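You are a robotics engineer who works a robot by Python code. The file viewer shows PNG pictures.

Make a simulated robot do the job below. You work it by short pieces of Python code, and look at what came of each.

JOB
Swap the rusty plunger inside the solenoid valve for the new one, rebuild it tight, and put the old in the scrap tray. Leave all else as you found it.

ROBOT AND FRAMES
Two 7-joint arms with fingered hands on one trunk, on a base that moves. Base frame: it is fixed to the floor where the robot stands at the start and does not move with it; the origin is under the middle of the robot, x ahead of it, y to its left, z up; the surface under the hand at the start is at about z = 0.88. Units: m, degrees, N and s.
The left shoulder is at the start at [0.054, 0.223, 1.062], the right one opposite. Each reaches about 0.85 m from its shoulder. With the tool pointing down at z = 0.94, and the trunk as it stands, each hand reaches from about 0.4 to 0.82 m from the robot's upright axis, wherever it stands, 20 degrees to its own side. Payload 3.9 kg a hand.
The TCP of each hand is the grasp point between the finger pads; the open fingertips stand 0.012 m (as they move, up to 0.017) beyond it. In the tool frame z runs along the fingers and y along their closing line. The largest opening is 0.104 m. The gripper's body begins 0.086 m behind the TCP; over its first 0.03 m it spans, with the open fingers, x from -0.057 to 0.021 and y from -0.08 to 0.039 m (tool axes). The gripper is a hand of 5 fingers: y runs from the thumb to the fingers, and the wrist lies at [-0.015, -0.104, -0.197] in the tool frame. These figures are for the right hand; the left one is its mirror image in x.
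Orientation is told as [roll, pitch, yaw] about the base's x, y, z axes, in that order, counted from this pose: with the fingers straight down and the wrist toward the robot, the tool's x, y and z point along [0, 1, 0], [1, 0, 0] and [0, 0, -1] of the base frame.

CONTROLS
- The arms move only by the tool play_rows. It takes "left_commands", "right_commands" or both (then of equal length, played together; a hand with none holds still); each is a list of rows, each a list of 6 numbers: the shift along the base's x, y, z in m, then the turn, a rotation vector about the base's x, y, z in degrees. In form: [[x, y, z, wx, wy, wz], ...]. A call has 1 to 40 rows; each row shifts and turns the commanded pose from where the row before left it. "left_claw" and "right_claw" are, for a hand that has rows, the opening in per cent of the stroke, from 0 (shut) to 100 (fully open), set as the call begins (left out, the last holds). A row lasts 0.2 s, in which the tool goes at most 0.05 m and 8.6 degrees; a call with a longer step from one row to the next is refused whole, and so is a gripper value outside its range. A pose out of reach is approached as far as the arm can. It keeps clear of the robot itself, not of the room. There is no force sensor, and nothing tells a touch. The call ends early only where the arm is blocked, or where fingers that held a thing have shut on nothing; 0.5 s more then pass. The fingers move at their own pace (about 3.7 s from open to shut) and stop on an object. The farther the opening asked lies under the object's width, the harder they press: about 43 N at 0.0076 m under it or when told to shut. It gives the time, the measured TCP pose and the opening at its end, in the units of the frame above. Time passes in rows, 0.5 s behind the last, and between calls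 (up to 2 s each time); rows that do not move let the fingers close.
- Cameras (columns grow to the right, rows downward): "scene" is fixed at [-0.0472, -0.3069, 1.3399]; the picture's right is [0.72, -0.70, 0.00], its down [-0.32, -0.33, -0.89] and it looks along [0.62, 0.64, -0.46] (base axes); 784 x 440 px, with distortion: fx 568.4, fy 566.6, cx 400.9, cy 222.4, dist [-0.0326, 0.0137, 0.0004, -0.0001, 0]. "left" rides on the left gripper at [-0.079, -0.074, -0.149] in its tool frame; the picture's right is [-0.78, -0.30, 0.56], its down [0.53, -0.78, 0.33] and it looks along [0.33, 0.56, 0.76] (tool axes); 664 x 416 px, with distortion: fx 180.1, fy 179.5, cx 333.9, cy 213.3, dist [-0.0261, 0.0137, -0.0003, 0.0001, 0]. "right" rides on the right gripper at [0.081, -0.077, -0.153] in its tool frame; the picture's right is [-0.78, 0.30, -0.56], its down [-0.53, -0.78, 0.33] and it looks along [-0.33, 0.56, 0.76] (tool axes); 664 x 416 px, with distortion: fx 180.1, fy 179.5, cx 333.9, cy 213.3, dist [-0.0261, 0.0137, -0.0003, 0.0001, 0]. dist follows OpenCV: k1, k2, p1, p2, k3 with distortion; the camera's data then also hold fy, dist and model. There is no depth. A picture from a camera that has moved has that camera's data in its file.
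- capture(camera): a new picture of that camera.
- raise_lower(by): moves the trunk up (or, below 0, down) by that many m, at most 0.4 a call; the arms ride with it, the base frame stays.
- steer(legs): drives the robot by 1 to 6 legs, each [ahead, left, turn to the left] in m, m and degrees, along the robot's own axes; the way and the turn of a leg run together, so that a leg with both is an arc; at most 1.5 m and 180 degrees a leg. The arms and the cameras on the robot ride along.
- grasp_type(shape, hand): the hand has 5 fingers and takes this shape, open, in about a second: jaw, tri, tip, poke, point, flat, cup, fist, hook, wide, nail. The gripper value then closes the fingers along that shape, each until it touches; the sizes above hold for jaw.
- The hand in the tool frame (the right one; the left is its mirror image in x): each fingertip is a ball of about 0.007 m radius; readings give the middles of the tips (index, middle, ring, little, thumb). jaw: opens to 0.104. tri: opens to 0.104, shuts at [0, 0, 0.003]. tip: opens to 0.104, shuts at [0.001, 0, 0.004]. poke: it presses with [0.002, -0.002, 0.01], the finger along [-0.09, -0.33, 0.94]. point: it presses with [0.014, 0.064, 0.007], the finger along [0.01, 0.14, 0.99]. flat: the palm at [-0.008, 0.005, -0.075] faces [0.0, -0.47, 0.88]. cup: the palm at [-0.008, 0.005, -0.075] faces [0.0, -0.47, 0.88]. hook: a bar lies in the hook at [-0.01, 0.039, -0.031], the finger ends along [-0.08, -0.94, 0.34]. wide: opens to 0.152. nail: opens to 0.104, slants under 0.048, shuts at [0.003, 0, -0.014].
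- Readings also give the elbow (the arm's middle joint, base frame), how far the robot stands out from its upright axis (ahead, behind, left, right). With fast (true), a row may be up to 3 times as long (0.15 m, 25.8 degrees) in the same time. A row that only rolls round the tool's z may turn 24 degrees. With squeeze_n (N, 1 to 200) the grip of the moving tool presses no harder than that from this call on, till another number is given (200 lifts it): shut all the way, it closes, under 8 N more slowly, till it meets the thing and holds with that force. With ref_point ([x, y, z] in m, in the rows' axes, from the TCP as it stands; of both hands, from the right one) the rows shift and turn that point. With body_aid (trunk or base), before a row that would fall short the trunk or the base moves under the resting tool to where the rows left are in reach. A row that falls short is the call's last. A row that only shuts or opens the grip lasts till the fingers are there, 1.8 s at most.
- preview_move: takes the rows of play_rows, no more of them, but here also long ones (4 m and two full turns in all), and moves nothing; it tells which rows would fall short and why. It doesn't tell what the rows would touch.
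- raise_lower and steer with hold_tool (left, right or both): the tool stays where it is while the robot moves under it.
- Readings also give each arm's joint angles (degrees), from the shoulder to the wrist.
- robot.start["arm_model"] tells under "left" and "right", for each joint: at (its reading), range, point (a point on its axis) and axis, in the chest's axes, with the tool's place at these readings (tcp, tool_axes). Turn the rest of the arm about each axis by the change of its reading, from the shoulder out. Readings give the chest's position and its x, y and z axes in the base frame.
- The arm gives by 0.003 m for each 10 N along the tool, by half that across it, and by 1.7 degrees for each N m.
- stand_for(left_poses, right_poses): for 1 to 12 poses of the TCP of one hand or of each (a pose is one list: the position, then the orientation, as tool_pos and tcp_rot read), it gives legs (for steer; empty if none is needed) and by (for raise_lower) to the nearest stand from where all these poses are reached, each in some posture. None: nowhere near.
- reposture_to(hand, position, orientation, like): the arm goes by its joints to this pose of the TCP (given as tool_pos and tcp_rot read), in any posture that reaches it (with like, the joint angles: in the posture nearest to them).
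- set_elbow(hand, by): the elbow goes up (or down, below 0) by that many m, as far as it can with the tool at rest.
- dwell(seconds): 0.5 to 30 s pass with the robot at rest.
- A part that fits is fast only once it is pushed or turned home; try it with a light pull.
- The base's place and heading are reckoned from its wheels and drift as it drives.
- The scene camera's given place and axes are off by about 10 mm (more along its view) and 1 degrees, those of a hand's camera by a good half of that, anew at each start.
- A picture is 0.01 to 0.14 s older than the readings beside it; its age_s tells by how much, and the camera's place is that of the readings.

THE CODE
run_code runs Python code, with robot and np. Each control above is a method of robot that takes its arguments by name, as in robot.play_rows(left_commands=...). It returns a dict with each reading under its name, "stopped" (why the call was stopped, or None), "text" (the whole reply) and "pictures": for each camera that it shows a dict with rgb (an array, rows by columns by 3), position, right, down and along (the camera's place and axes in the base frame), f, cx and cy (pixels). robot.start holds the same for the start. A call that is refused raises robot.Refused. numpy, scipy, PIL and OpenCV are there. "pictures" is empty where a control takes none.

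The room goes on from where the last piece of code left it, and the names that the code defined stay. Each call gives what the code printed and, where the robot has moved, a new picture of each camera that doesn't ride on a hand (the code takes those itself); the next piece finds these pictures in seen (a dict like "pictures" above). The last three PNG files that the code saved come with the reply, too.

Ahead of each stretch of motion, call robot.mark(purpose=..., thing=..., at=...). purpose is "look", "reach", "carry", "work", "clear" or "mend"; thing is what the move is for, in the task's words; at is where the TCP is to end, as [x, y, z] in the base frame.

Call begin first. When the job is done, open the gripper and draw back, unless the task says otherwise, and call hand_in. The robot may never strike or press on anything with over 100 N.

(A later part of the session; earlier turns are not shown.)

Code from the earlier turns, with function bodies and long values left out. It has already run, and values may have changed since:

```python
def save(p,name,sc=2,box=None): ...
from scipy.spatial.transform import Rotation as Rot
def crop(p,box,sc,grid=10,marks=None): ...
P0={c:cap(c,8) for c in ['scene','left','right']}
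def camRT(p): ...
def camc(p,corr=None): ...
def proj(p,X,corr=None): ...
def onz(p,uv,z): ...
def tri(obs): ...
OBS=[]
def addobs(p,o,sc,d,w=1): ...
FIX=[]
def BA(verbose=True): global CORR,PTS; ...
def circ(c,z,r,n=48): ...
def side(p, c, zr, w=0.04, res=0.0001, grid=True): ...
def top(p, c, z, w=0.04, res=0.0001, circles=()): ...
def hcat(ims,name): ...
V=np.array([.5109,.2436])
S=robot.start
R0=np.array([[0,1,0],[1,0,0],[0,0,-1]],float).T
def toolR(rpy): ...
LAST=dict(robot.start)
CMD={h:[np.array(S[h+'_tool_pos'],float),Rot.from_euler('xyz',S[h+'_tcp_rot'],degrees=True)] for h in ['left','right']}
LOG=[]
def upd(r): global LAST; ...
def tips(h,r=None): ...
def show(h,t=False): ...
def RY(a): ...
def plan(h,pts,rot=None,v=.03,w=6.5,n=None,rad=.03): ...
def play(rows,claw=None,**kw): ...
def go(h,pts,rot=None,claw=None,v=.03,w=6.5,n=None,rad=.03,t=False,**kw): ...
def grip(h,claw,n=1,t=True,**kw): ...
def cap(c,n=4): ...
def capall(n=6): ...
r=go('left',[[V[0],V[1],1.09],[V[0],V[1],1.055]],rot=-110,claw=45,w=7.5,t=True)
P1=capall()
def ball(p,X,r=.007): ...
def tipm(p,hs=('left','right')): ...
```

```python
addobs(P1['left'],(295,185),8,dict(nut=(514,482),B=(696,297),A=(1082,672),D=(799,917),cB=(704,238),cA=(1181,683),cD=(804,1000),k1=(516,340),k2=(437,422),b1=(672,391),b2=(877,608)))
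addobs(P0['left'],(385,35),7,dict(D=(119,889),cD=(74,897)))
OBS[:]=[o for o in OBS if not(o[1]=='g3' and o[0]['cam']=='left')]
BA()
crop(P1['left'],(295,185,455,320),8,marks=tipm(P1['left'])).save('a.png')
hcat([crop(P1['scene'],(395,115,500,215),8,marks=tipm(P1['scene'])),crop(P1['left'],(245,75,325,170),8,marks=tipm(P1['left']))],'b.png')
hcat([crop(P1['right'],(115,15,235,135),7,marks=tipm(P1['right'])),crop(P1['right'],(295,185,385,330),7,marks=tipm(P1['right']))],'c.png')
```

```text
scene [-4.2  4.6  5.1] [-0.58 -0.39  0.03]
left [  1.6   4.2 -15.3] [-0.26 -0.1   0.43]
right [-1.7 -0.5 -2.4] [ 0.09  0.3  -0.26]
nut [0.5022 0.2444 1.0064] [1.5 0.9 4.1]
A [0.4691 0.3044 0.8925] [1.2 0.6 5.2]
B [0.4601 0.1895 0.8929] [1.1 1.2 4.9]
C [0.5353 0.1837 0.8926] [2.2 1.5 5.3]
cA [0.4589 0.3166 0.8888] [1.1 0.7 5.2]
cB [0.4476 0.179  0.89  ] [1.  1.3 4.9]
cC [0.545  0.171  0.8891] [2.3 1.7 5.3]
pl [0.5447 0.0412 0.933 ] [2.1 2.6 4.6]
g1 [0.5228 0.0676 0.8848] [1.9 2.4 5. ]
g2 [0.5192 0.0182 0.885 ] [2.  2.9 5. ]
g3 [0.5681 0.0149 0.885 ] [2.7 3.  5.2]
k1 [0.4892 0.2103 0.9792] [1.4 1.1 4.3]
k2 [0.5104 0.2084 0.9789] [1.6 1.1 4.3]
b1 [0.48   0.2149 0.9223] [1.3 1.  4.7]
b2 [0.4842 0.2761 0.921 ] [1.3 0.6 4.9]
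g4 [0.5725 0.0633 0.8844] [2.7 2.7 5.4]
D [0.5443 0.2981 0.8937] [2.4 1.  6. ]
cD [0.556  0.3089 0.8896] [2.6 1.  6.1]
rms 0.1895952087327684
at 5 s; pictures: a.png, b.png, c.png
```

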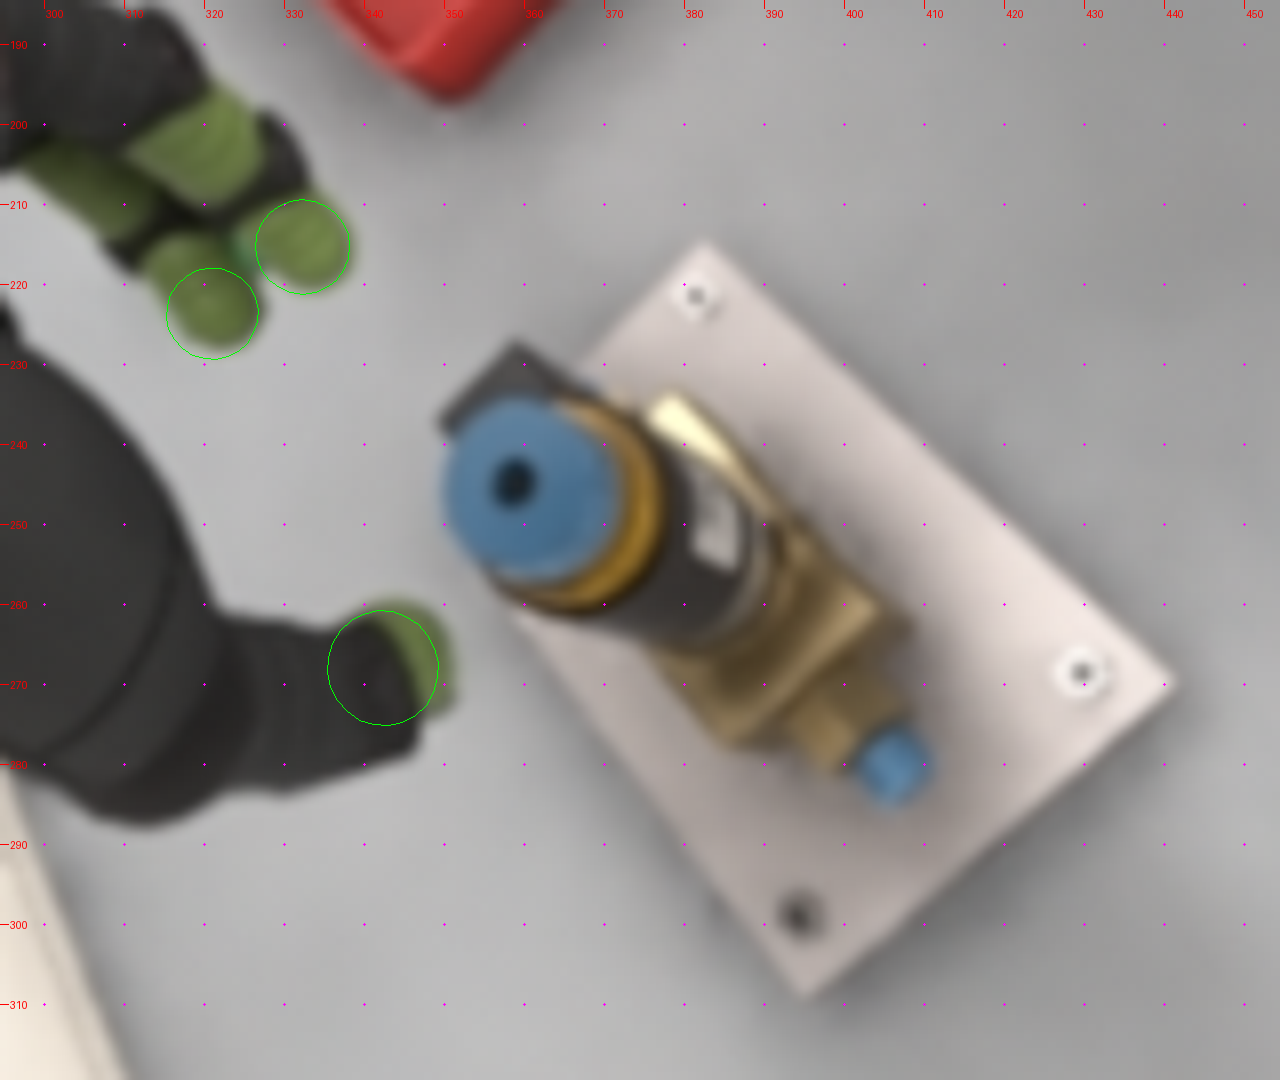

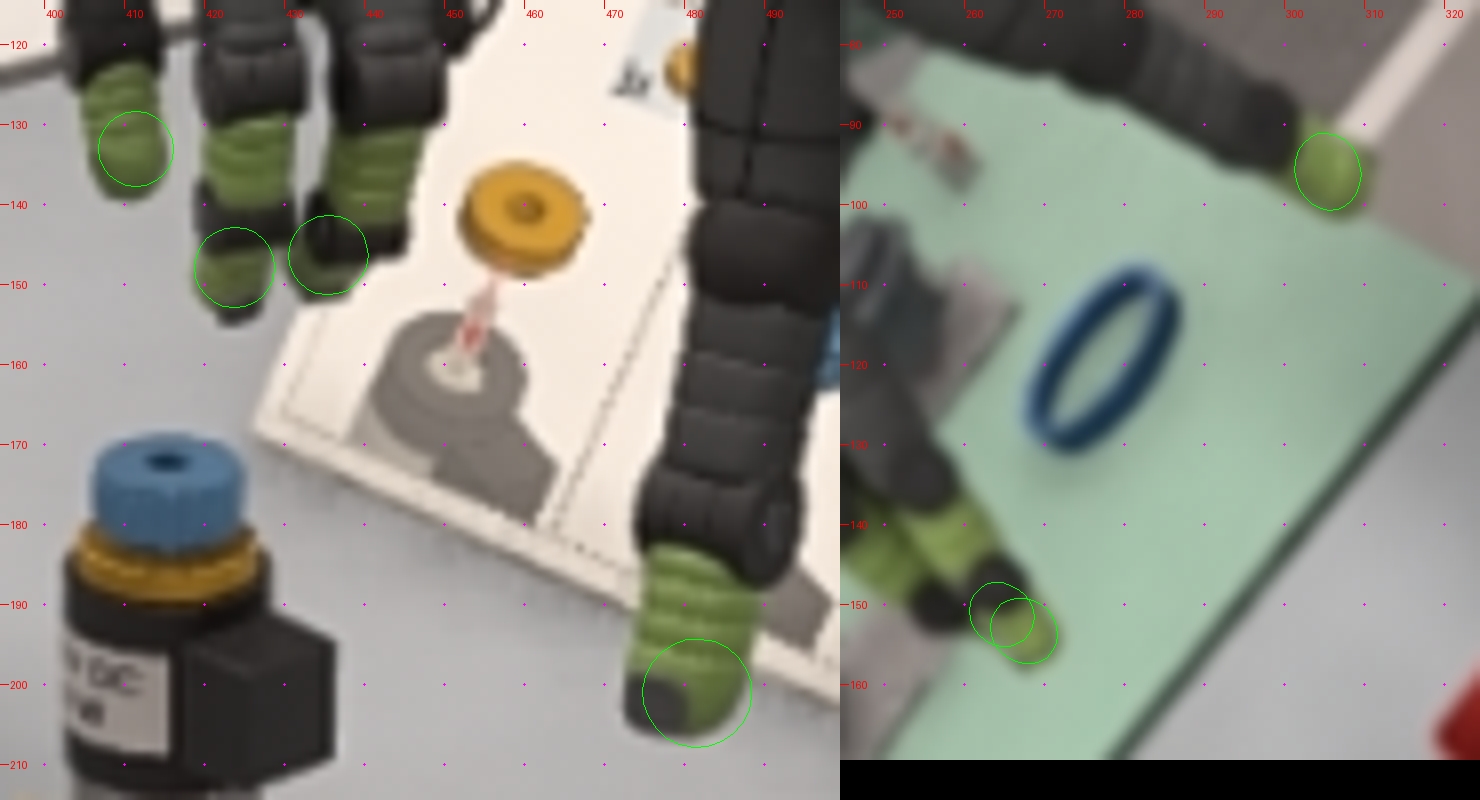

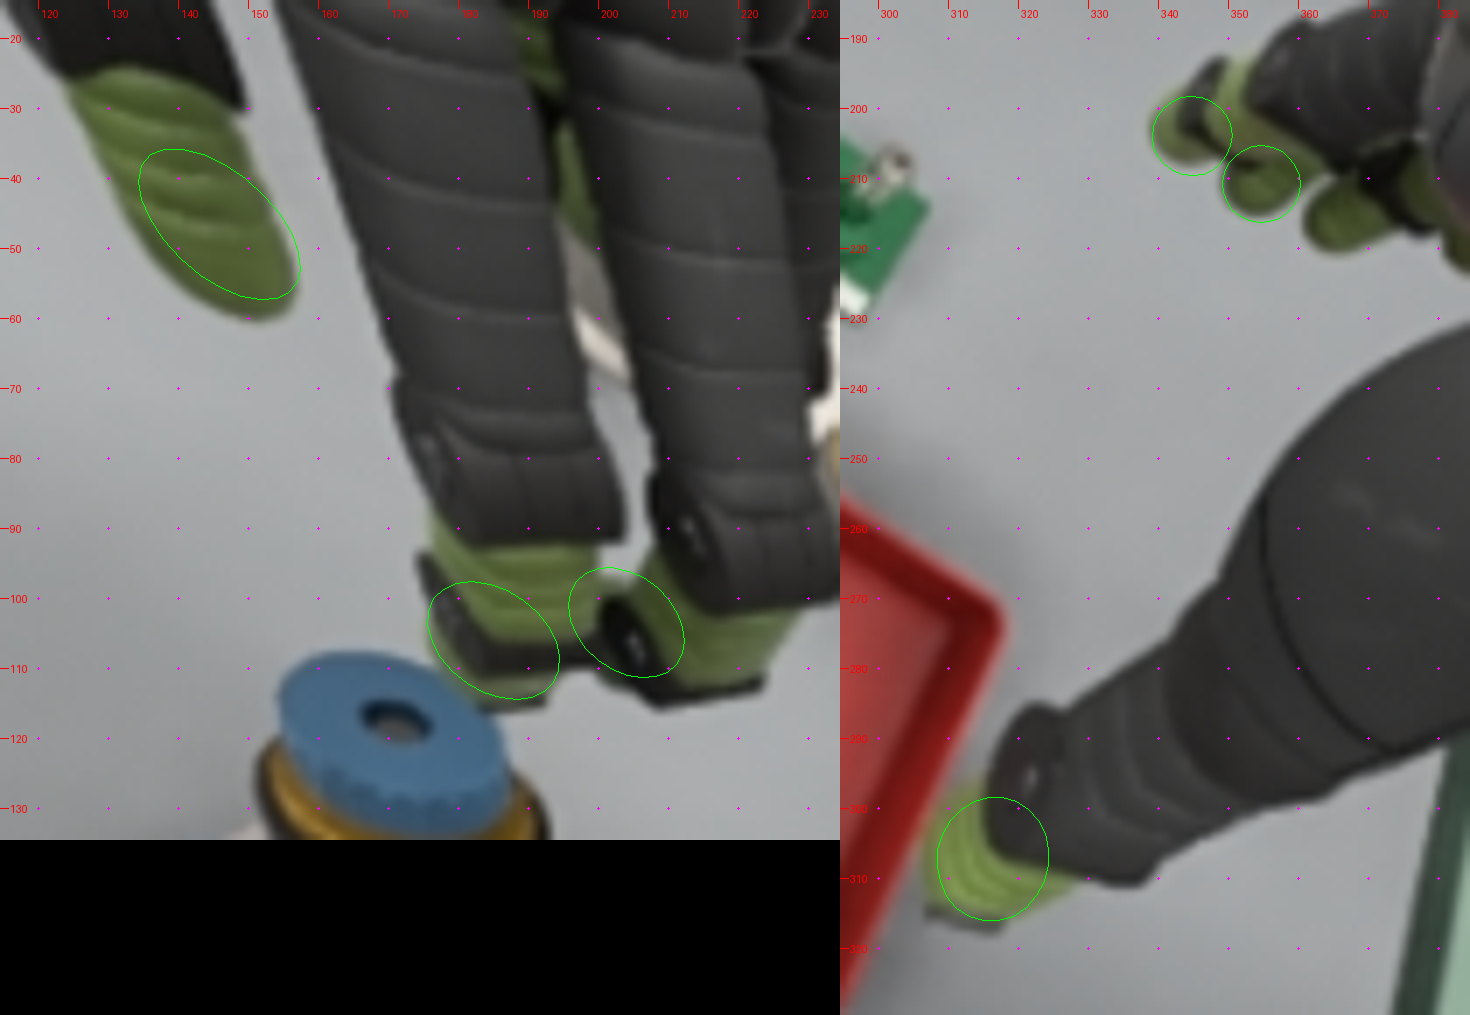

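```python
def addfix(p,o,sc,h,d,w=.4):
    for i,(X,Y) in d.items(): FIX.append((p,tips(h,p['read'])[i],np.array([X/sc-.5+o[0],Y/sc-.5+o[1]]),w))
addfix(P1['scene'],(395,115),8,'left',{4:(128,160),0:(231,280),1:(326,263)}); addfix(P1['scene'],(395,115),8,'right',{4:(688,685)})
addfix(P1['right'],(115,15),7,'left',{4:(213,238),0:(493,647)},.25)
addfix(P1['left'],(295,185),8,'left',{0:(308,241),1:(218,303),4:(395,657)})
addfix(P1['right'],(295,185),7,'right',{0:(347,127),1:(420,176),4:(142,858)})
BA()
V=PTS['nut'][:2].copy()
hcat([side(P0['scene'],V,(.90,1.02),.035),side(P0['right'],V,(.90,1.02),.035)],'a.png')
```

```text
scene [-3.5  7.   1.2] [-0.4  -0.4   0.02]
left [  0.9   4.9 -16.8] [-0.18 -0.16  0.37]
right [-0.3  0.1 -3. ] [ 0.19  0.26 -0.15]
nut [0.5031 0.2443 1.0066] [0.5 0.4 0.8]
A [0.4698 0.3046 0.8926] [0.6 0.5 1.3]
B [0.4607 0.1891 0.8928] [0.6 0.5 1.2]
C [0.5363 0.1833 0.8927] [1.4 1.  1.8]
cA [0.4595 0.3169 0.8889] [0.5 0.5 1.3]
cB [0.4481 0.1786 0.8899] [0.5 0.5 1.2]
cC [0.546  0.1706 0.8891] [1.5 1.  1.8]
pl [0.5457 0.0401 0.933 ] [1.2 0.8 1.3]
g1 [0.5237 0.0666 0.8846] [1.  0.8 1.5]
g2 [0.52   0.017  0.8847] [1.1 0.9 1.6]
g3 [0.5693 0.0138 0.8846] [1.8 1.1 1.9]
k1 [0.49   0.2101 0.9794] [0.5 0.4 0.9]
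k2 [0.5113 0.2082 0.9791] [0.6 0.5 0.9]
b1 [0.4807 0.2146 0.9223] [0.6 0.5 1.1]
b2 [0.4849 0.2762 0.9211] [0.6 0.5 1.1]
g4 [0.5735 0.0625 0.8846] [1.8 1.3 2.5]
D [0.5452 0.2983 0.8937] [1.4 0.8 3.1]
cD [0.5569 0.3091 0.8897] [1.5 0.8 3.4]
rms 0.19512497625327996
at 5 s; pictures: a.png
```

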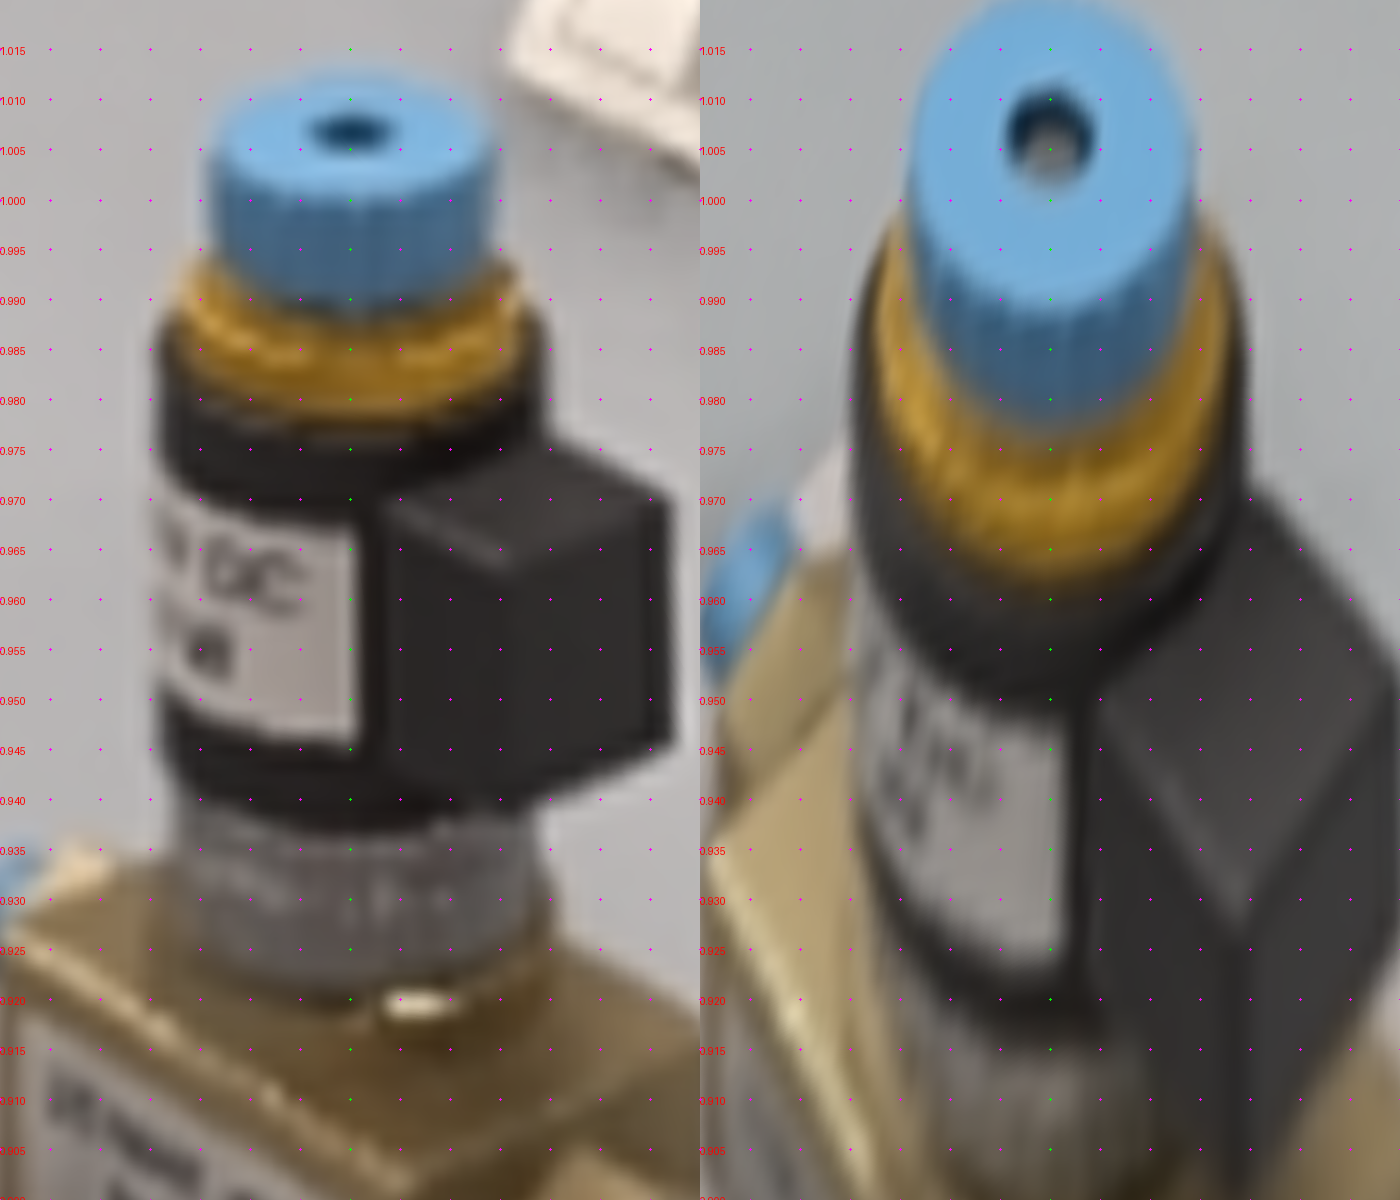

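```python
robot.mark(purpose='reach',thing='blue nut of the solenoid valve',at=[V[0],V[1],1.0055])
r=go('left',[[V[0],V[1],1.03],[V[0],V[1],1.005]],rot=-110,claw=40,v=.015,t=True)
P2=capall()
def near(p,X,hw,sc,marks=None,grid=10):
    u,v=proj(p,X)[0].round().astype(int); print(p['cam'],'origin',(u-hw,v-hw),'sc',sc)
    return crop(p,(u-hw,v-hw,u+hw,v+hw),sc,grid,marks)
def look3(Pn,X,name='a.png',hw=40,sc=7,m=False):
    hcat([near(Pn[c],X,hw,sc,tipm(Pn[c]) if m else None) for c in Pn],name)
look3(P2,[*V,1.0])
```

```text
t 7.0 left pos [0.5034, 0.2439, 1.0069] rot [-0.3, -0.3, -109.7] open 0.0396 | err mm [ 0.3 -0.4  1.9] deg [-0.2  0.4  0.3] stop None
   tips [[-0.0096, 0.0285, 0.0044], [0.0086, 0.0273, 0.004], [0.0253, -0.0073, -0.0553], [0.0366, -0.0077, -0.0613], [-0.0003, -0.0285, 0.0023]] 
   q [-52.5, 134.6, 67.7, 73.3, 146.3, -91.0, -83.0] elbow [0.2698, 0.4432, 1.1749] chest [0.0162, 0.0014, 1.0677]
scene origin (np.int64(375), np.int64(136)) sc 7
left origin (np.int64(298), np.int64(202)) sc 7
right origin (np.int64(132), np.int64(82)) sc 7
at 7 s; pictures: scene, a.png
```

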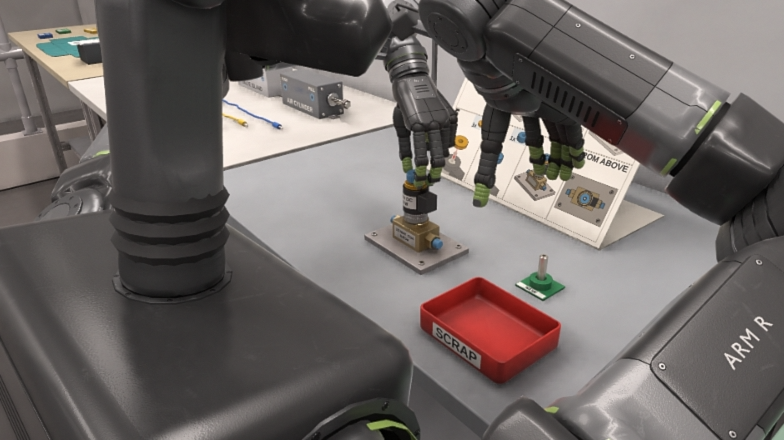

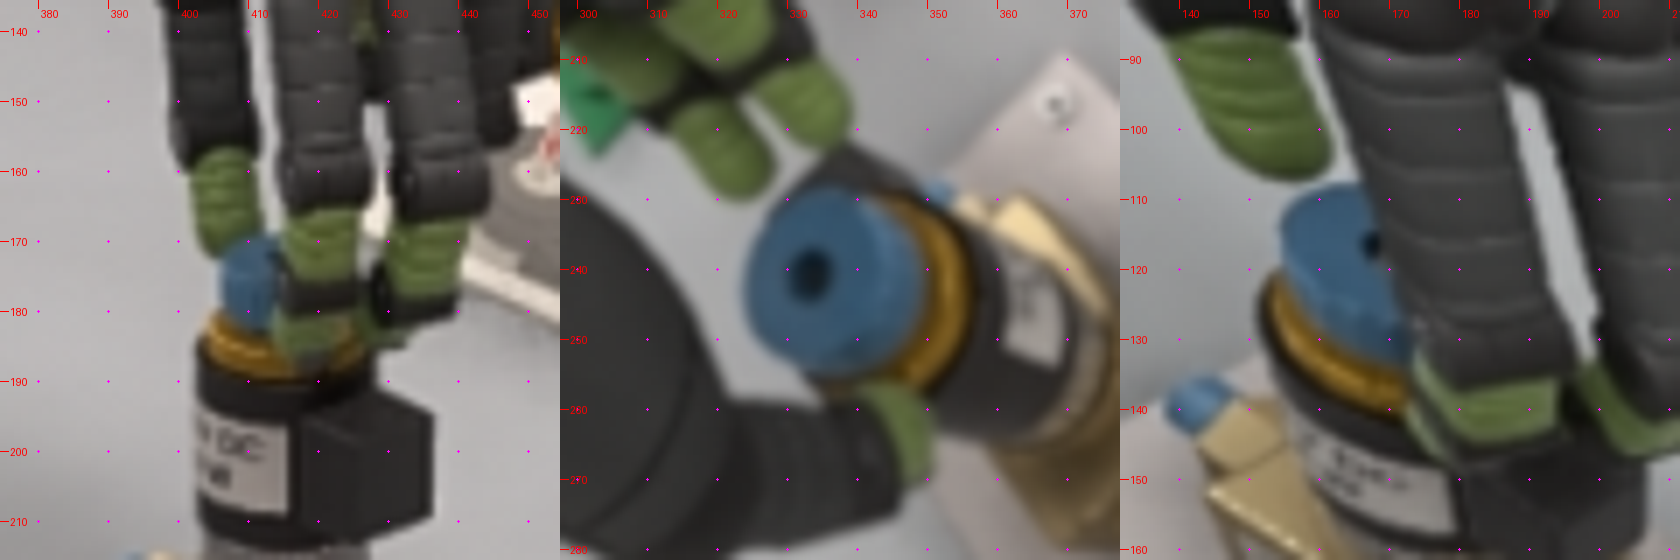

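```python
addobs(P2['left'],(298,202),7,dict(nut=(251,275),B=(496,104),k1=(286,142)))
r=play({'left':[[0,0,-.002,0,0,0],[0]*6,[0]*6]},{'left':0},squeeze_n=25); show('left',True)
P3=capall(); look3(P3,[*V,1.0])
```

```text
t 8.0 left pos [0.5024, 0.2435, 1.0041] rot [-0.3, -0.3, -109.7] open 0.0221 | err mm [-0.7 -0.8  1.1] deg [-0.2  0.4  0.3] stop None
   tips [[-0.009, 0.0151, 0.0035], [0.0096, 0.0179, 0.004], [0.0253, -0.0073, -0.0553], [0.0366, -0.0077, -0.0613], [-0.0005, -0.022, 0.0025]] 
   q [-52.6, 134.4, 67.7, 73.6, 146.2, -90.8, -83.1] elbow [0.2692, 0.4449, 1.1745] chest [0.0161, 0.0011, 1.0677]
scene origin (np.int64(375), np.int64(136)) sc 7
left origin (np.int64(296), np.int64(203)) sc 7
right origin (np.int64(132), np.int64(81)) sc 7
at 8 s; pictures: scene, a.png
```

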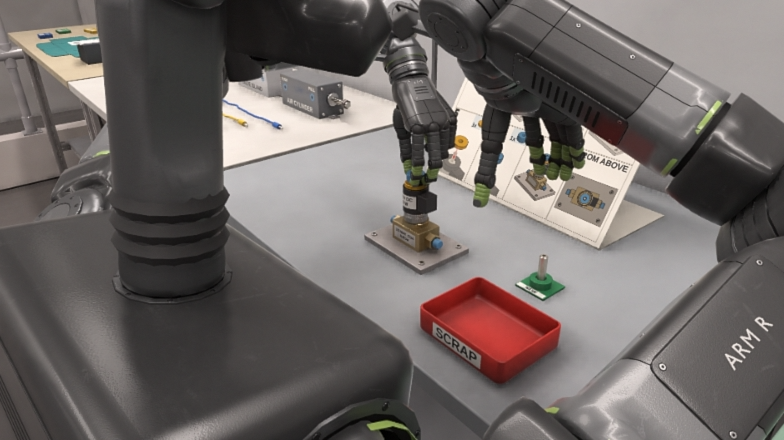

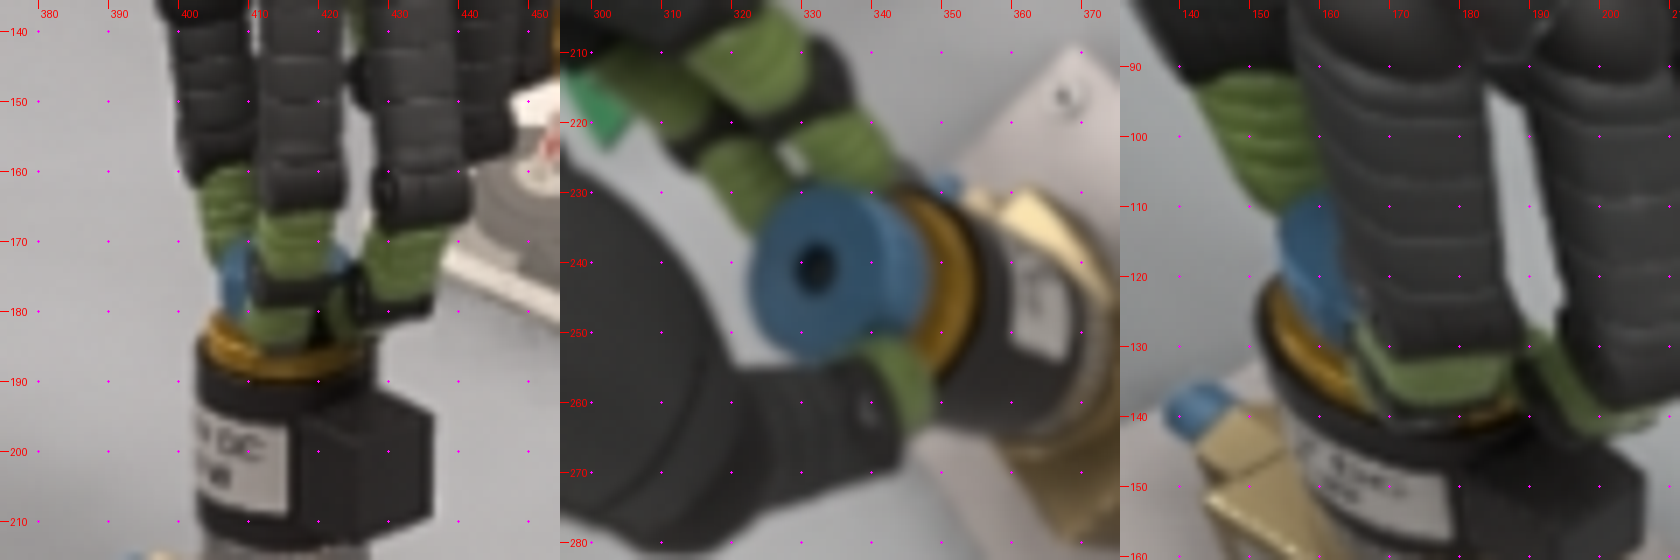

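```python
addobs(P3['left'],(296,203),7,dict(nut=(256,269),B=(504,96)))
robot.mark(purpose='work',thing='unscrew the blue nut',at=[V[0],V[1],1.005])
r=go('left',[[V[0]+.0005,V[1],1.0045]],rot=30,w=8,t=True)
print(r['text'])
P4=capall(); look3(P4,[*V,1.0])
hcat([side(P0['scene'],V,(.96,1.02),.035),side(P4['scene'],V,(.96,1.02),.035)],'b.png')
crop(P4['left'],(300,170,460,320),7).save('c.png')
```

```text
t 12.6 left pos [0.5041, 0.2421, 1.0067] rot [-0.3, -0.2, 29.9] open 0.0174 | err mm [ 0.5 -2.2  2.2] deg [-0.2 -0.3 -0.1] stop None
   tips [[-0.009, 0.0151, 0.0035], [0.0081, 0.0167, 0.0038], [0.0253, -0.0054, -0.0652], [0.0369, -0.0057, -0.0708], [0.0002, -0.0183, 0.0032]] 
   q [-25.2, 138.8, 46.8, 114.2, 87.8, -74.1, 92.9] elbow [0.2077, 0.4273, 1.2671] chest [0.0164, -0.001, 1.0658]
t: 12.6
left_tool_pos: [0.5041, 0.2421, 1.0067]
left_tcp_rot: [-0.3, -0.2, 29.9]
left_opening: 0.0174
left_shape: tri
left_fingertips: [[-0.009, 0.0151, 0.0035], [0.0081, 0.0167, 0.0038], [0.0253, -0.0054, -0.0652], [0.0369, -0.0057, -0.0708], [0.0002, -0.0183, 0.0032]]
left_joint angles: [-25.2, 138.8, 46.8, 114.2, 87.8, -74.1, 92.9]
left_elbow: [0.2077, 0.4273, 1.2671]
right_tool_pos: [0.4364, 0.0226, 1.0797]
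right_tcp_rot: [-0.1, 0.1, 0.1]
right_opening: 0.1038
right_shape: jaw
right_fingertips: [[0.0063, 0.0576, 0.0036], [-0.0108, 0.0591, 0.0047], [-0.0277, 0.0588, 0.0002], [-0.043, 0.0576, -0.0195], [-0.0002, -0.0599, 0.0018]]
right_joint angles: [113.4, 10.6, -63.6, 104.1, 72.0, -115.4, 84.1]
right_elbow: [0.3677, -0.2659, 1.1537]
left joints allow a turn about the tool's z of: [180.0, -50.0]
trunk travel left (down, up): [-0.185, 0.206]
robot x, y, heading: [0.0008, 0.0003, 0.1]
stands out: [0.552, 0.42, 0.507, 0.329]
chest position: [0.0164, -0.001, 1.0658]
chest axes: [[0.9878, -0.0002, -0.1555], [0.0001, 1.0, -0.0007], [0.1555, 0.0007, 0.9878]]
scene origin (np.int64(375), np.int64(136)) sc 7
left origin (np.int64(295), np.int64(201)) sc 7
right origin (np.int64(130), np.int64(82)) sc 7
at 13 s; pictures: scene, a.png, b.png, c.png
```

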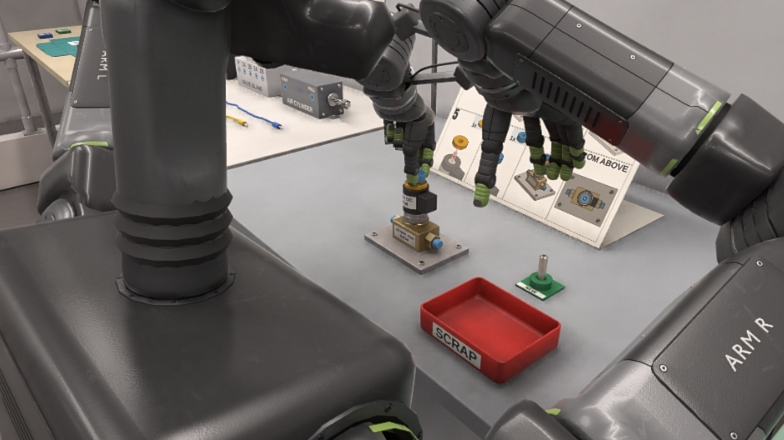

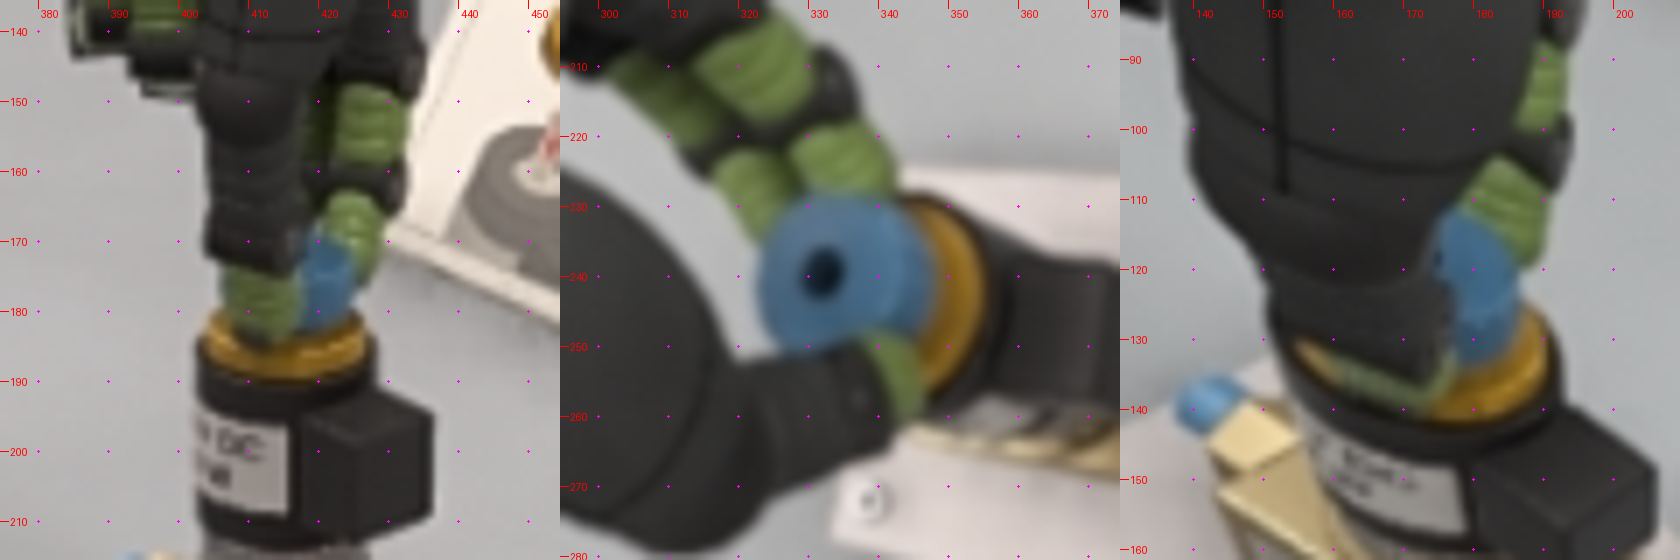

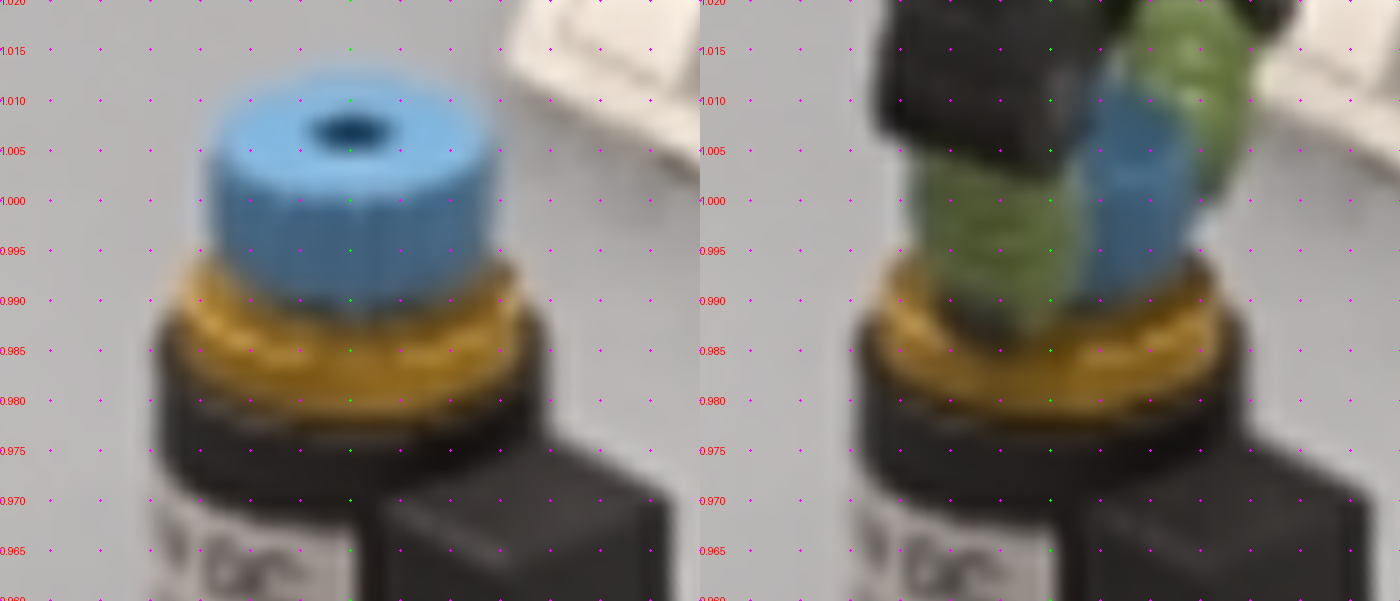

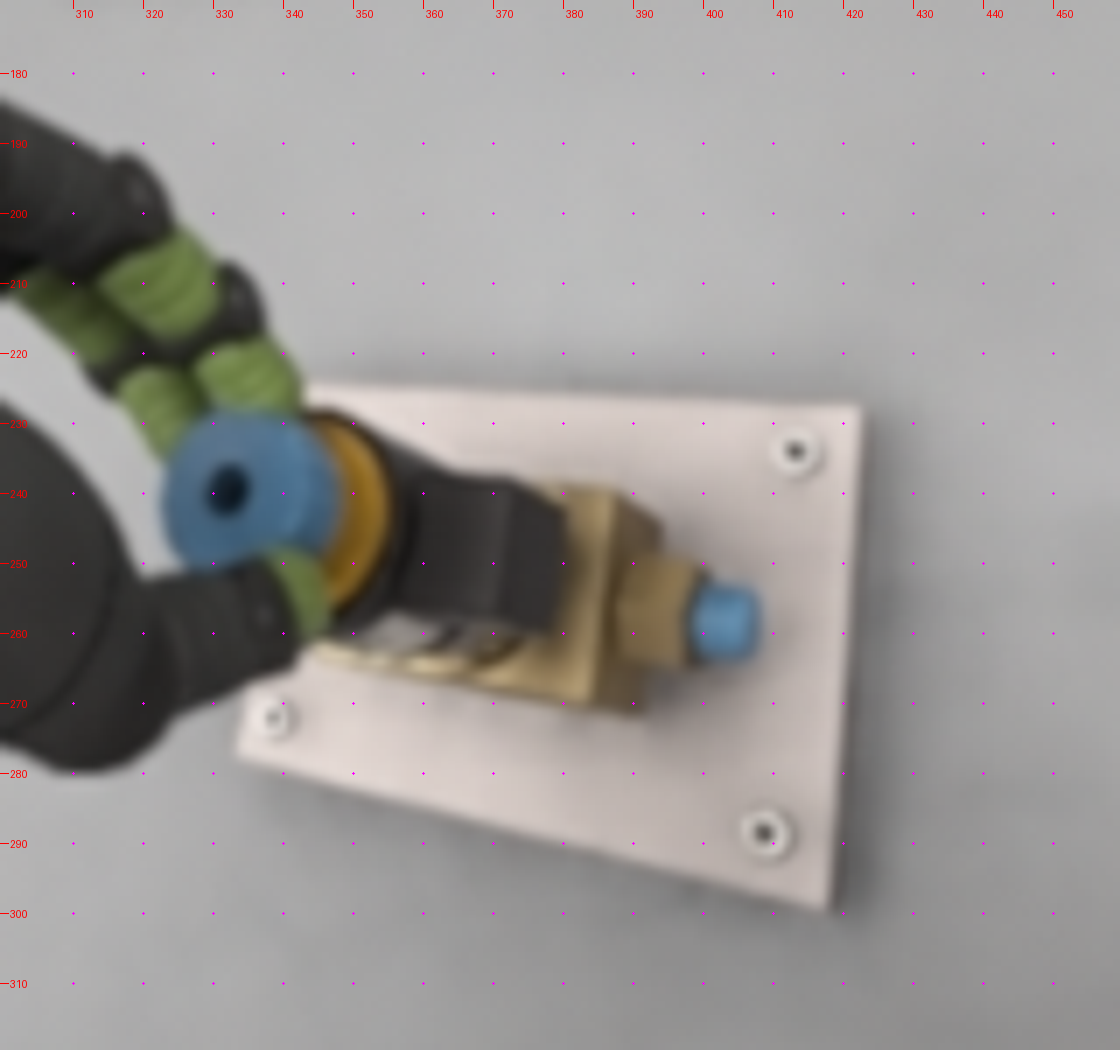

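```python
addobs(P4['left'],(300,170),7,dict(A=(273,718),B=(764,833),C=(795,451),cA=(235,756),cB=(833,911),cC=(864,404)))
BA(); V=PTS['nut'][:2].copy()
def roll(h,yaw,w=14,claw=None,t=False,**kw):
    d=yaw-CMD[h][1].as_euler('xyz',degrees=True)[2]; n=1
    def prof(n):
        k=np.arange(n); u=np.minimum(1,np.minimum((k+1)/3,(n-k)/3)); return u/u.sum()
    while prof(n).max()*abs(d)>w: n+=1
    rows=np.zeros((n,6)); rows[:,5]=prof(n)*d
    r=play({h:rows},{h:claw},**kw); show(h,t); return r
grip('left',38)
roll('left',-130,t=True)
P5=capall(); look3(P5,[*V,1.0])
hcat([side(P0['scene'],V,(.96,1.02),.035),side(P5['scene'],V,(.96,1.02),.035)],'b.png')
crop(P5['left'],(300,170,460,320),7,marks=[proj(P5['left'],PTS[k]) for k in PTS]).save('c.png')
```

```text
scene [-4.2  7.2 -0.8] [-0.4  -0.33 -0.05]
left [  1.9   5.9 -18. ] [-0.16 -0.4   0.22]
right [-0.1  0.6 -2.8] [ 0.35  0.3  -0.13]
nut [0.5038 0.2443 1.0067] [0.3 0.3 0.7]
A [0.4705 0.305  0.8918] [0.4 0.4 1. ]
B [0.4613 0.1889 0.8929] [0.3 0.3 0.9]
C [0.5374 0.1835 0.892 ] [0.7 0.5 1.4]
cA [0.4602 0.3174 0.8881] [0.4 0.4 1. ]
cB [0.449  0.1783 0.889 ] [0.3 0.3 1. ]
cC [0.5479 0.171  0.8879] [0.7 0.5 1.4]
pl [0.547  0.0398 0.9324] [0.9 0.6 1.2]
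g1 [0.525  0.0665 0.8838] [0.8 0.6 1.3]
g2 [0.5214 0.0167 0.8839] [0.8 0.7 1.3]
g3 [0.5708 0.0134 0.8839] [1.5 0.9 1.7]
k1 [0.4908 0.2102 0.9788] [0.4 0.3 0.7]
k2 [0.512  0.2084 0.9787] [0.5 0.4 0.8]
b1 [0.4814 0.2148 0.9217] [0.4 0.4 0.9]
b2 [0.4856 0.2766 0.9204] [0.4 0.4 0.9]
g4 [0.5751 0.0624 0.8837] [1.6 1.2 2.3]
D [0.5456 0.2991 0.8936] [1.2 0.7 2.9]
cD [0.5572 0.31   0.8899] [1.4 0.6 3.1]
rms 0.24329886956706043
big left nut [ 0.9 -0.1]
t 14.1 left pos [0.5025, 0.2433, 1.007] rot [-0.1, 0.1, 29.9] open 0.0407 | err mm [-1.1 -1.   2.5] deg [-0.1  0.  -0.1] stop None
   tips [[-0.0092, 0.0254, 0.0044], [0.008, 0.0267, 0.0041], [0.0251, -0.007, -0.0576], [0.0367, -0.0087, -0.0644], [0.0009, -0.028, 0.003]] 
   q [-25.3, 138.8, 47.0, 113.7, 88.1, -74.4, 92.2] elbow [0.2099, 0.4255, 1.2651] chest [0.0152, 0.0016, 1.0667]
t 17.6 left pos [0.5026, 0.2428, 1.0073] rot [-0.2, 0.0, -129.8] open 0.0407 | err mm [-1.  -1.5  2.8] deg [0.1 0.2 0.2] stop None
   tips [[-0.0092, 0.0254, 0.0044], [0.008, 0.0267, 0.0041], [0.0254, -0.0064, -0.0561], [0.0366, -0.0074, -0.0622], [0.0009, -0.0276, 0.0032]] 
   q [-57.1, 140.5, 73.6, 65.2, 143.8, -105.1, -98.3] elbow [0.297, 0.4164, 1.1621] chest [0.0173, 0.001, 1.0667]
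scene origin (np.int64(376), np.int64(136)) sc 7
left origin (np.int64(297), np.int64(202)) sc 7
right origin (np.int64(131), np.int64(82)) sc 7
at 18 s; pictures: scene, a.png, b.png, c.png
```

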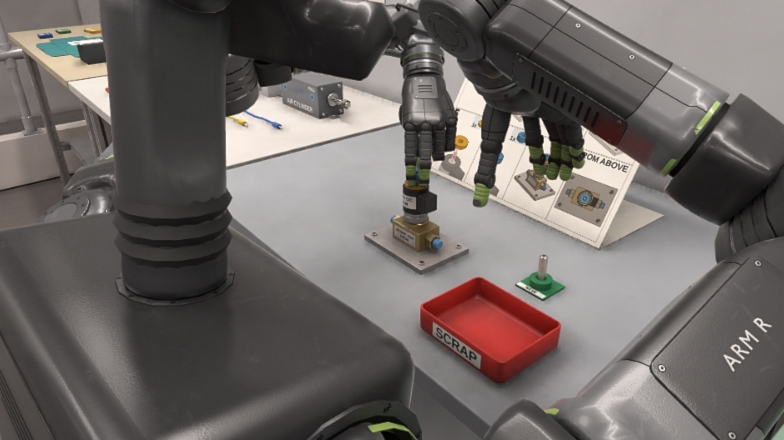

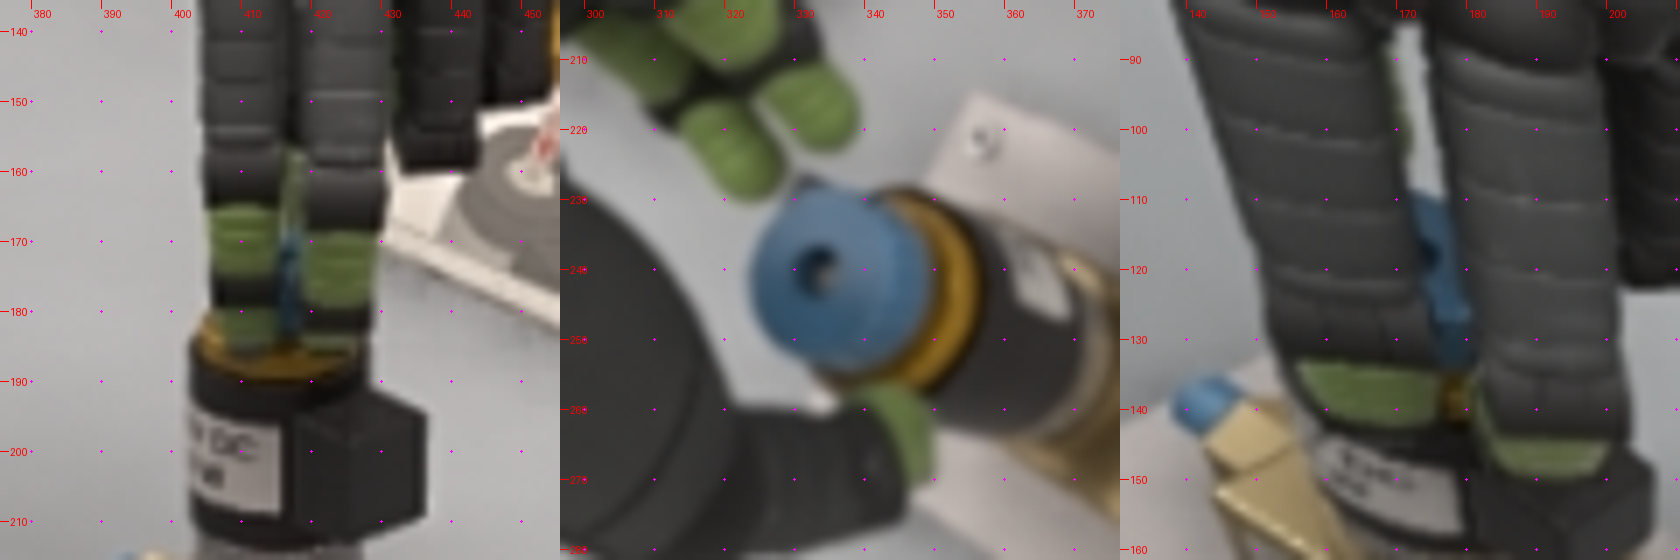

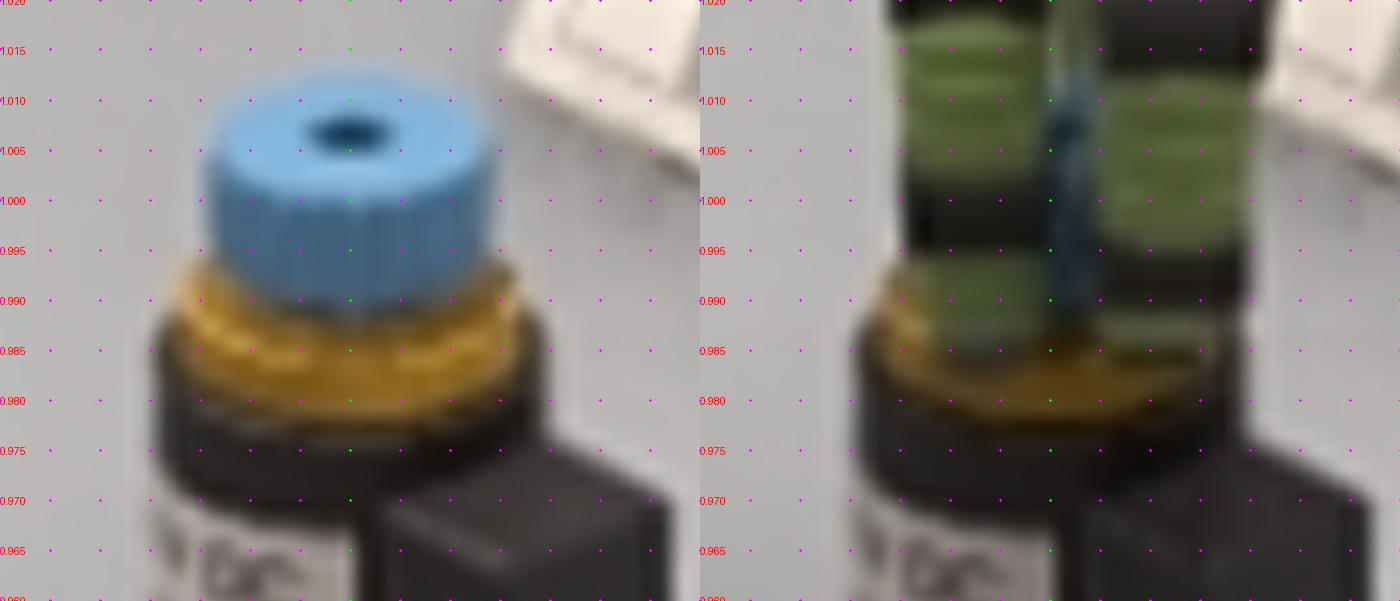

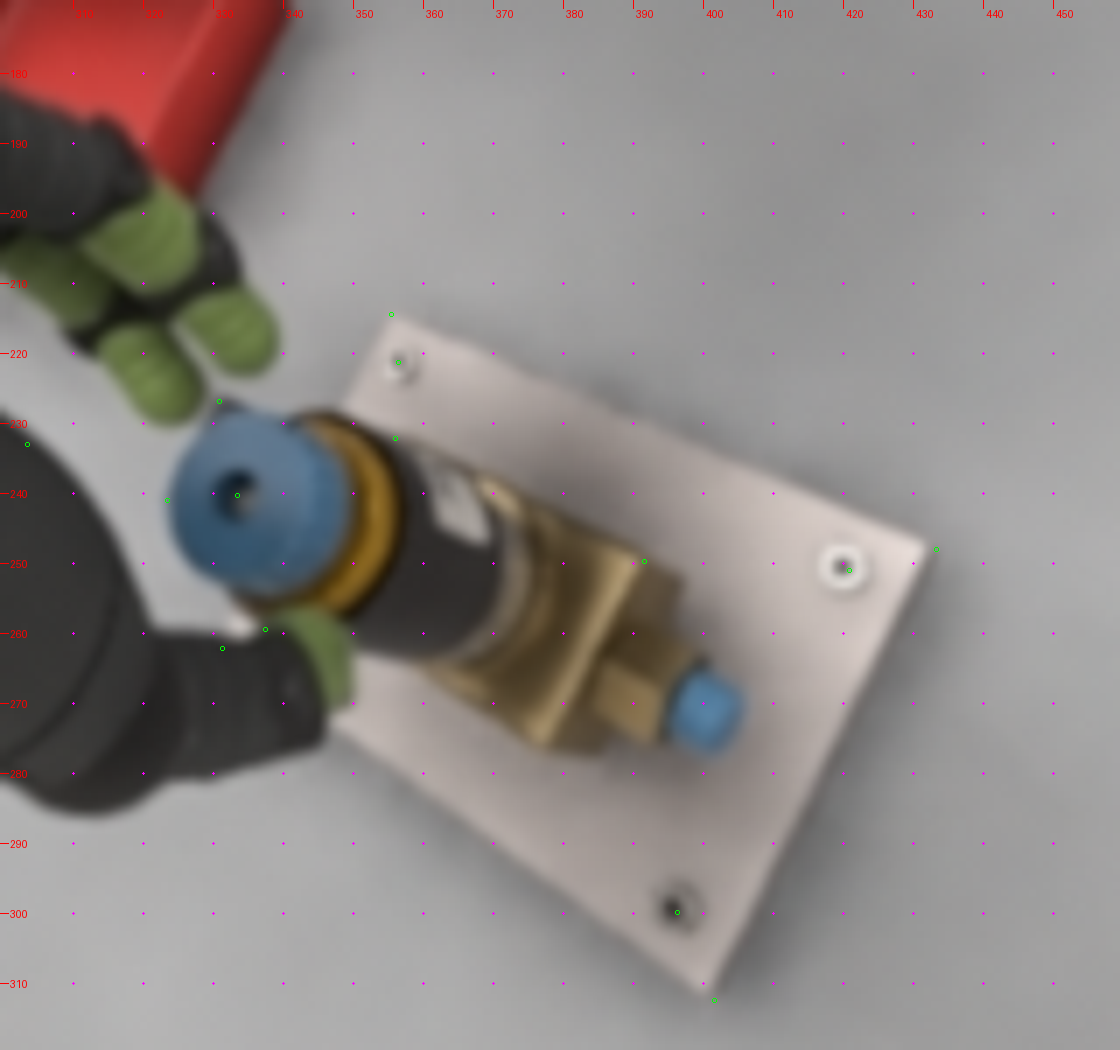

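```python
addobs(P5['left'],(300,170),7,dict(A=(843,566),B=(397,363),D=(673,908),cA=(931,543),cB=(394,311),cD=(709,997),b2=(638,556)))
for nm,Pn in [('P0',P0),('P1',P1),('P4',P4)]:
    im=Pn['scene']['rgb'].astype(float); c=(im[...,2]-im[...,0])/(im[...,2]+im[...,0])
    out=[]
    for u in range(418,424):
        col=c[176:188,u]; i=np.where(col<-.05)[0][0]; out.append(176+i-1+(col[i-1]+.05)/(col[i-1]-col[i]))
    print(nm,np.round(out,2))
hcat([crop(Pn['scene'],(398,160,432,195),16,grid=5) for Pn in (P1,P4,P5)],'a.png')
hcat([side(Pn['right'],V,(.955,1.025),.025) for Pn in (P1,P4,P5)],'b.png')
```

```text
code15:3: RuntimeWarning: invalid value encountered in divide
  im=Pn['scene']['rgb'].astype(float); c=(im[...,2]-im[...,0])/(im[...,2]+im[...,0])
P0 [183.26 183.08 182.78 182.48 182.13 181.53]
P1 [183.4  183.26 183.06 182.7  182.29 181.77]
P4 [182.63 182.69 182.49 182.17 181.73 181.24]
at 18 s; pictures: a.png, b.png
```

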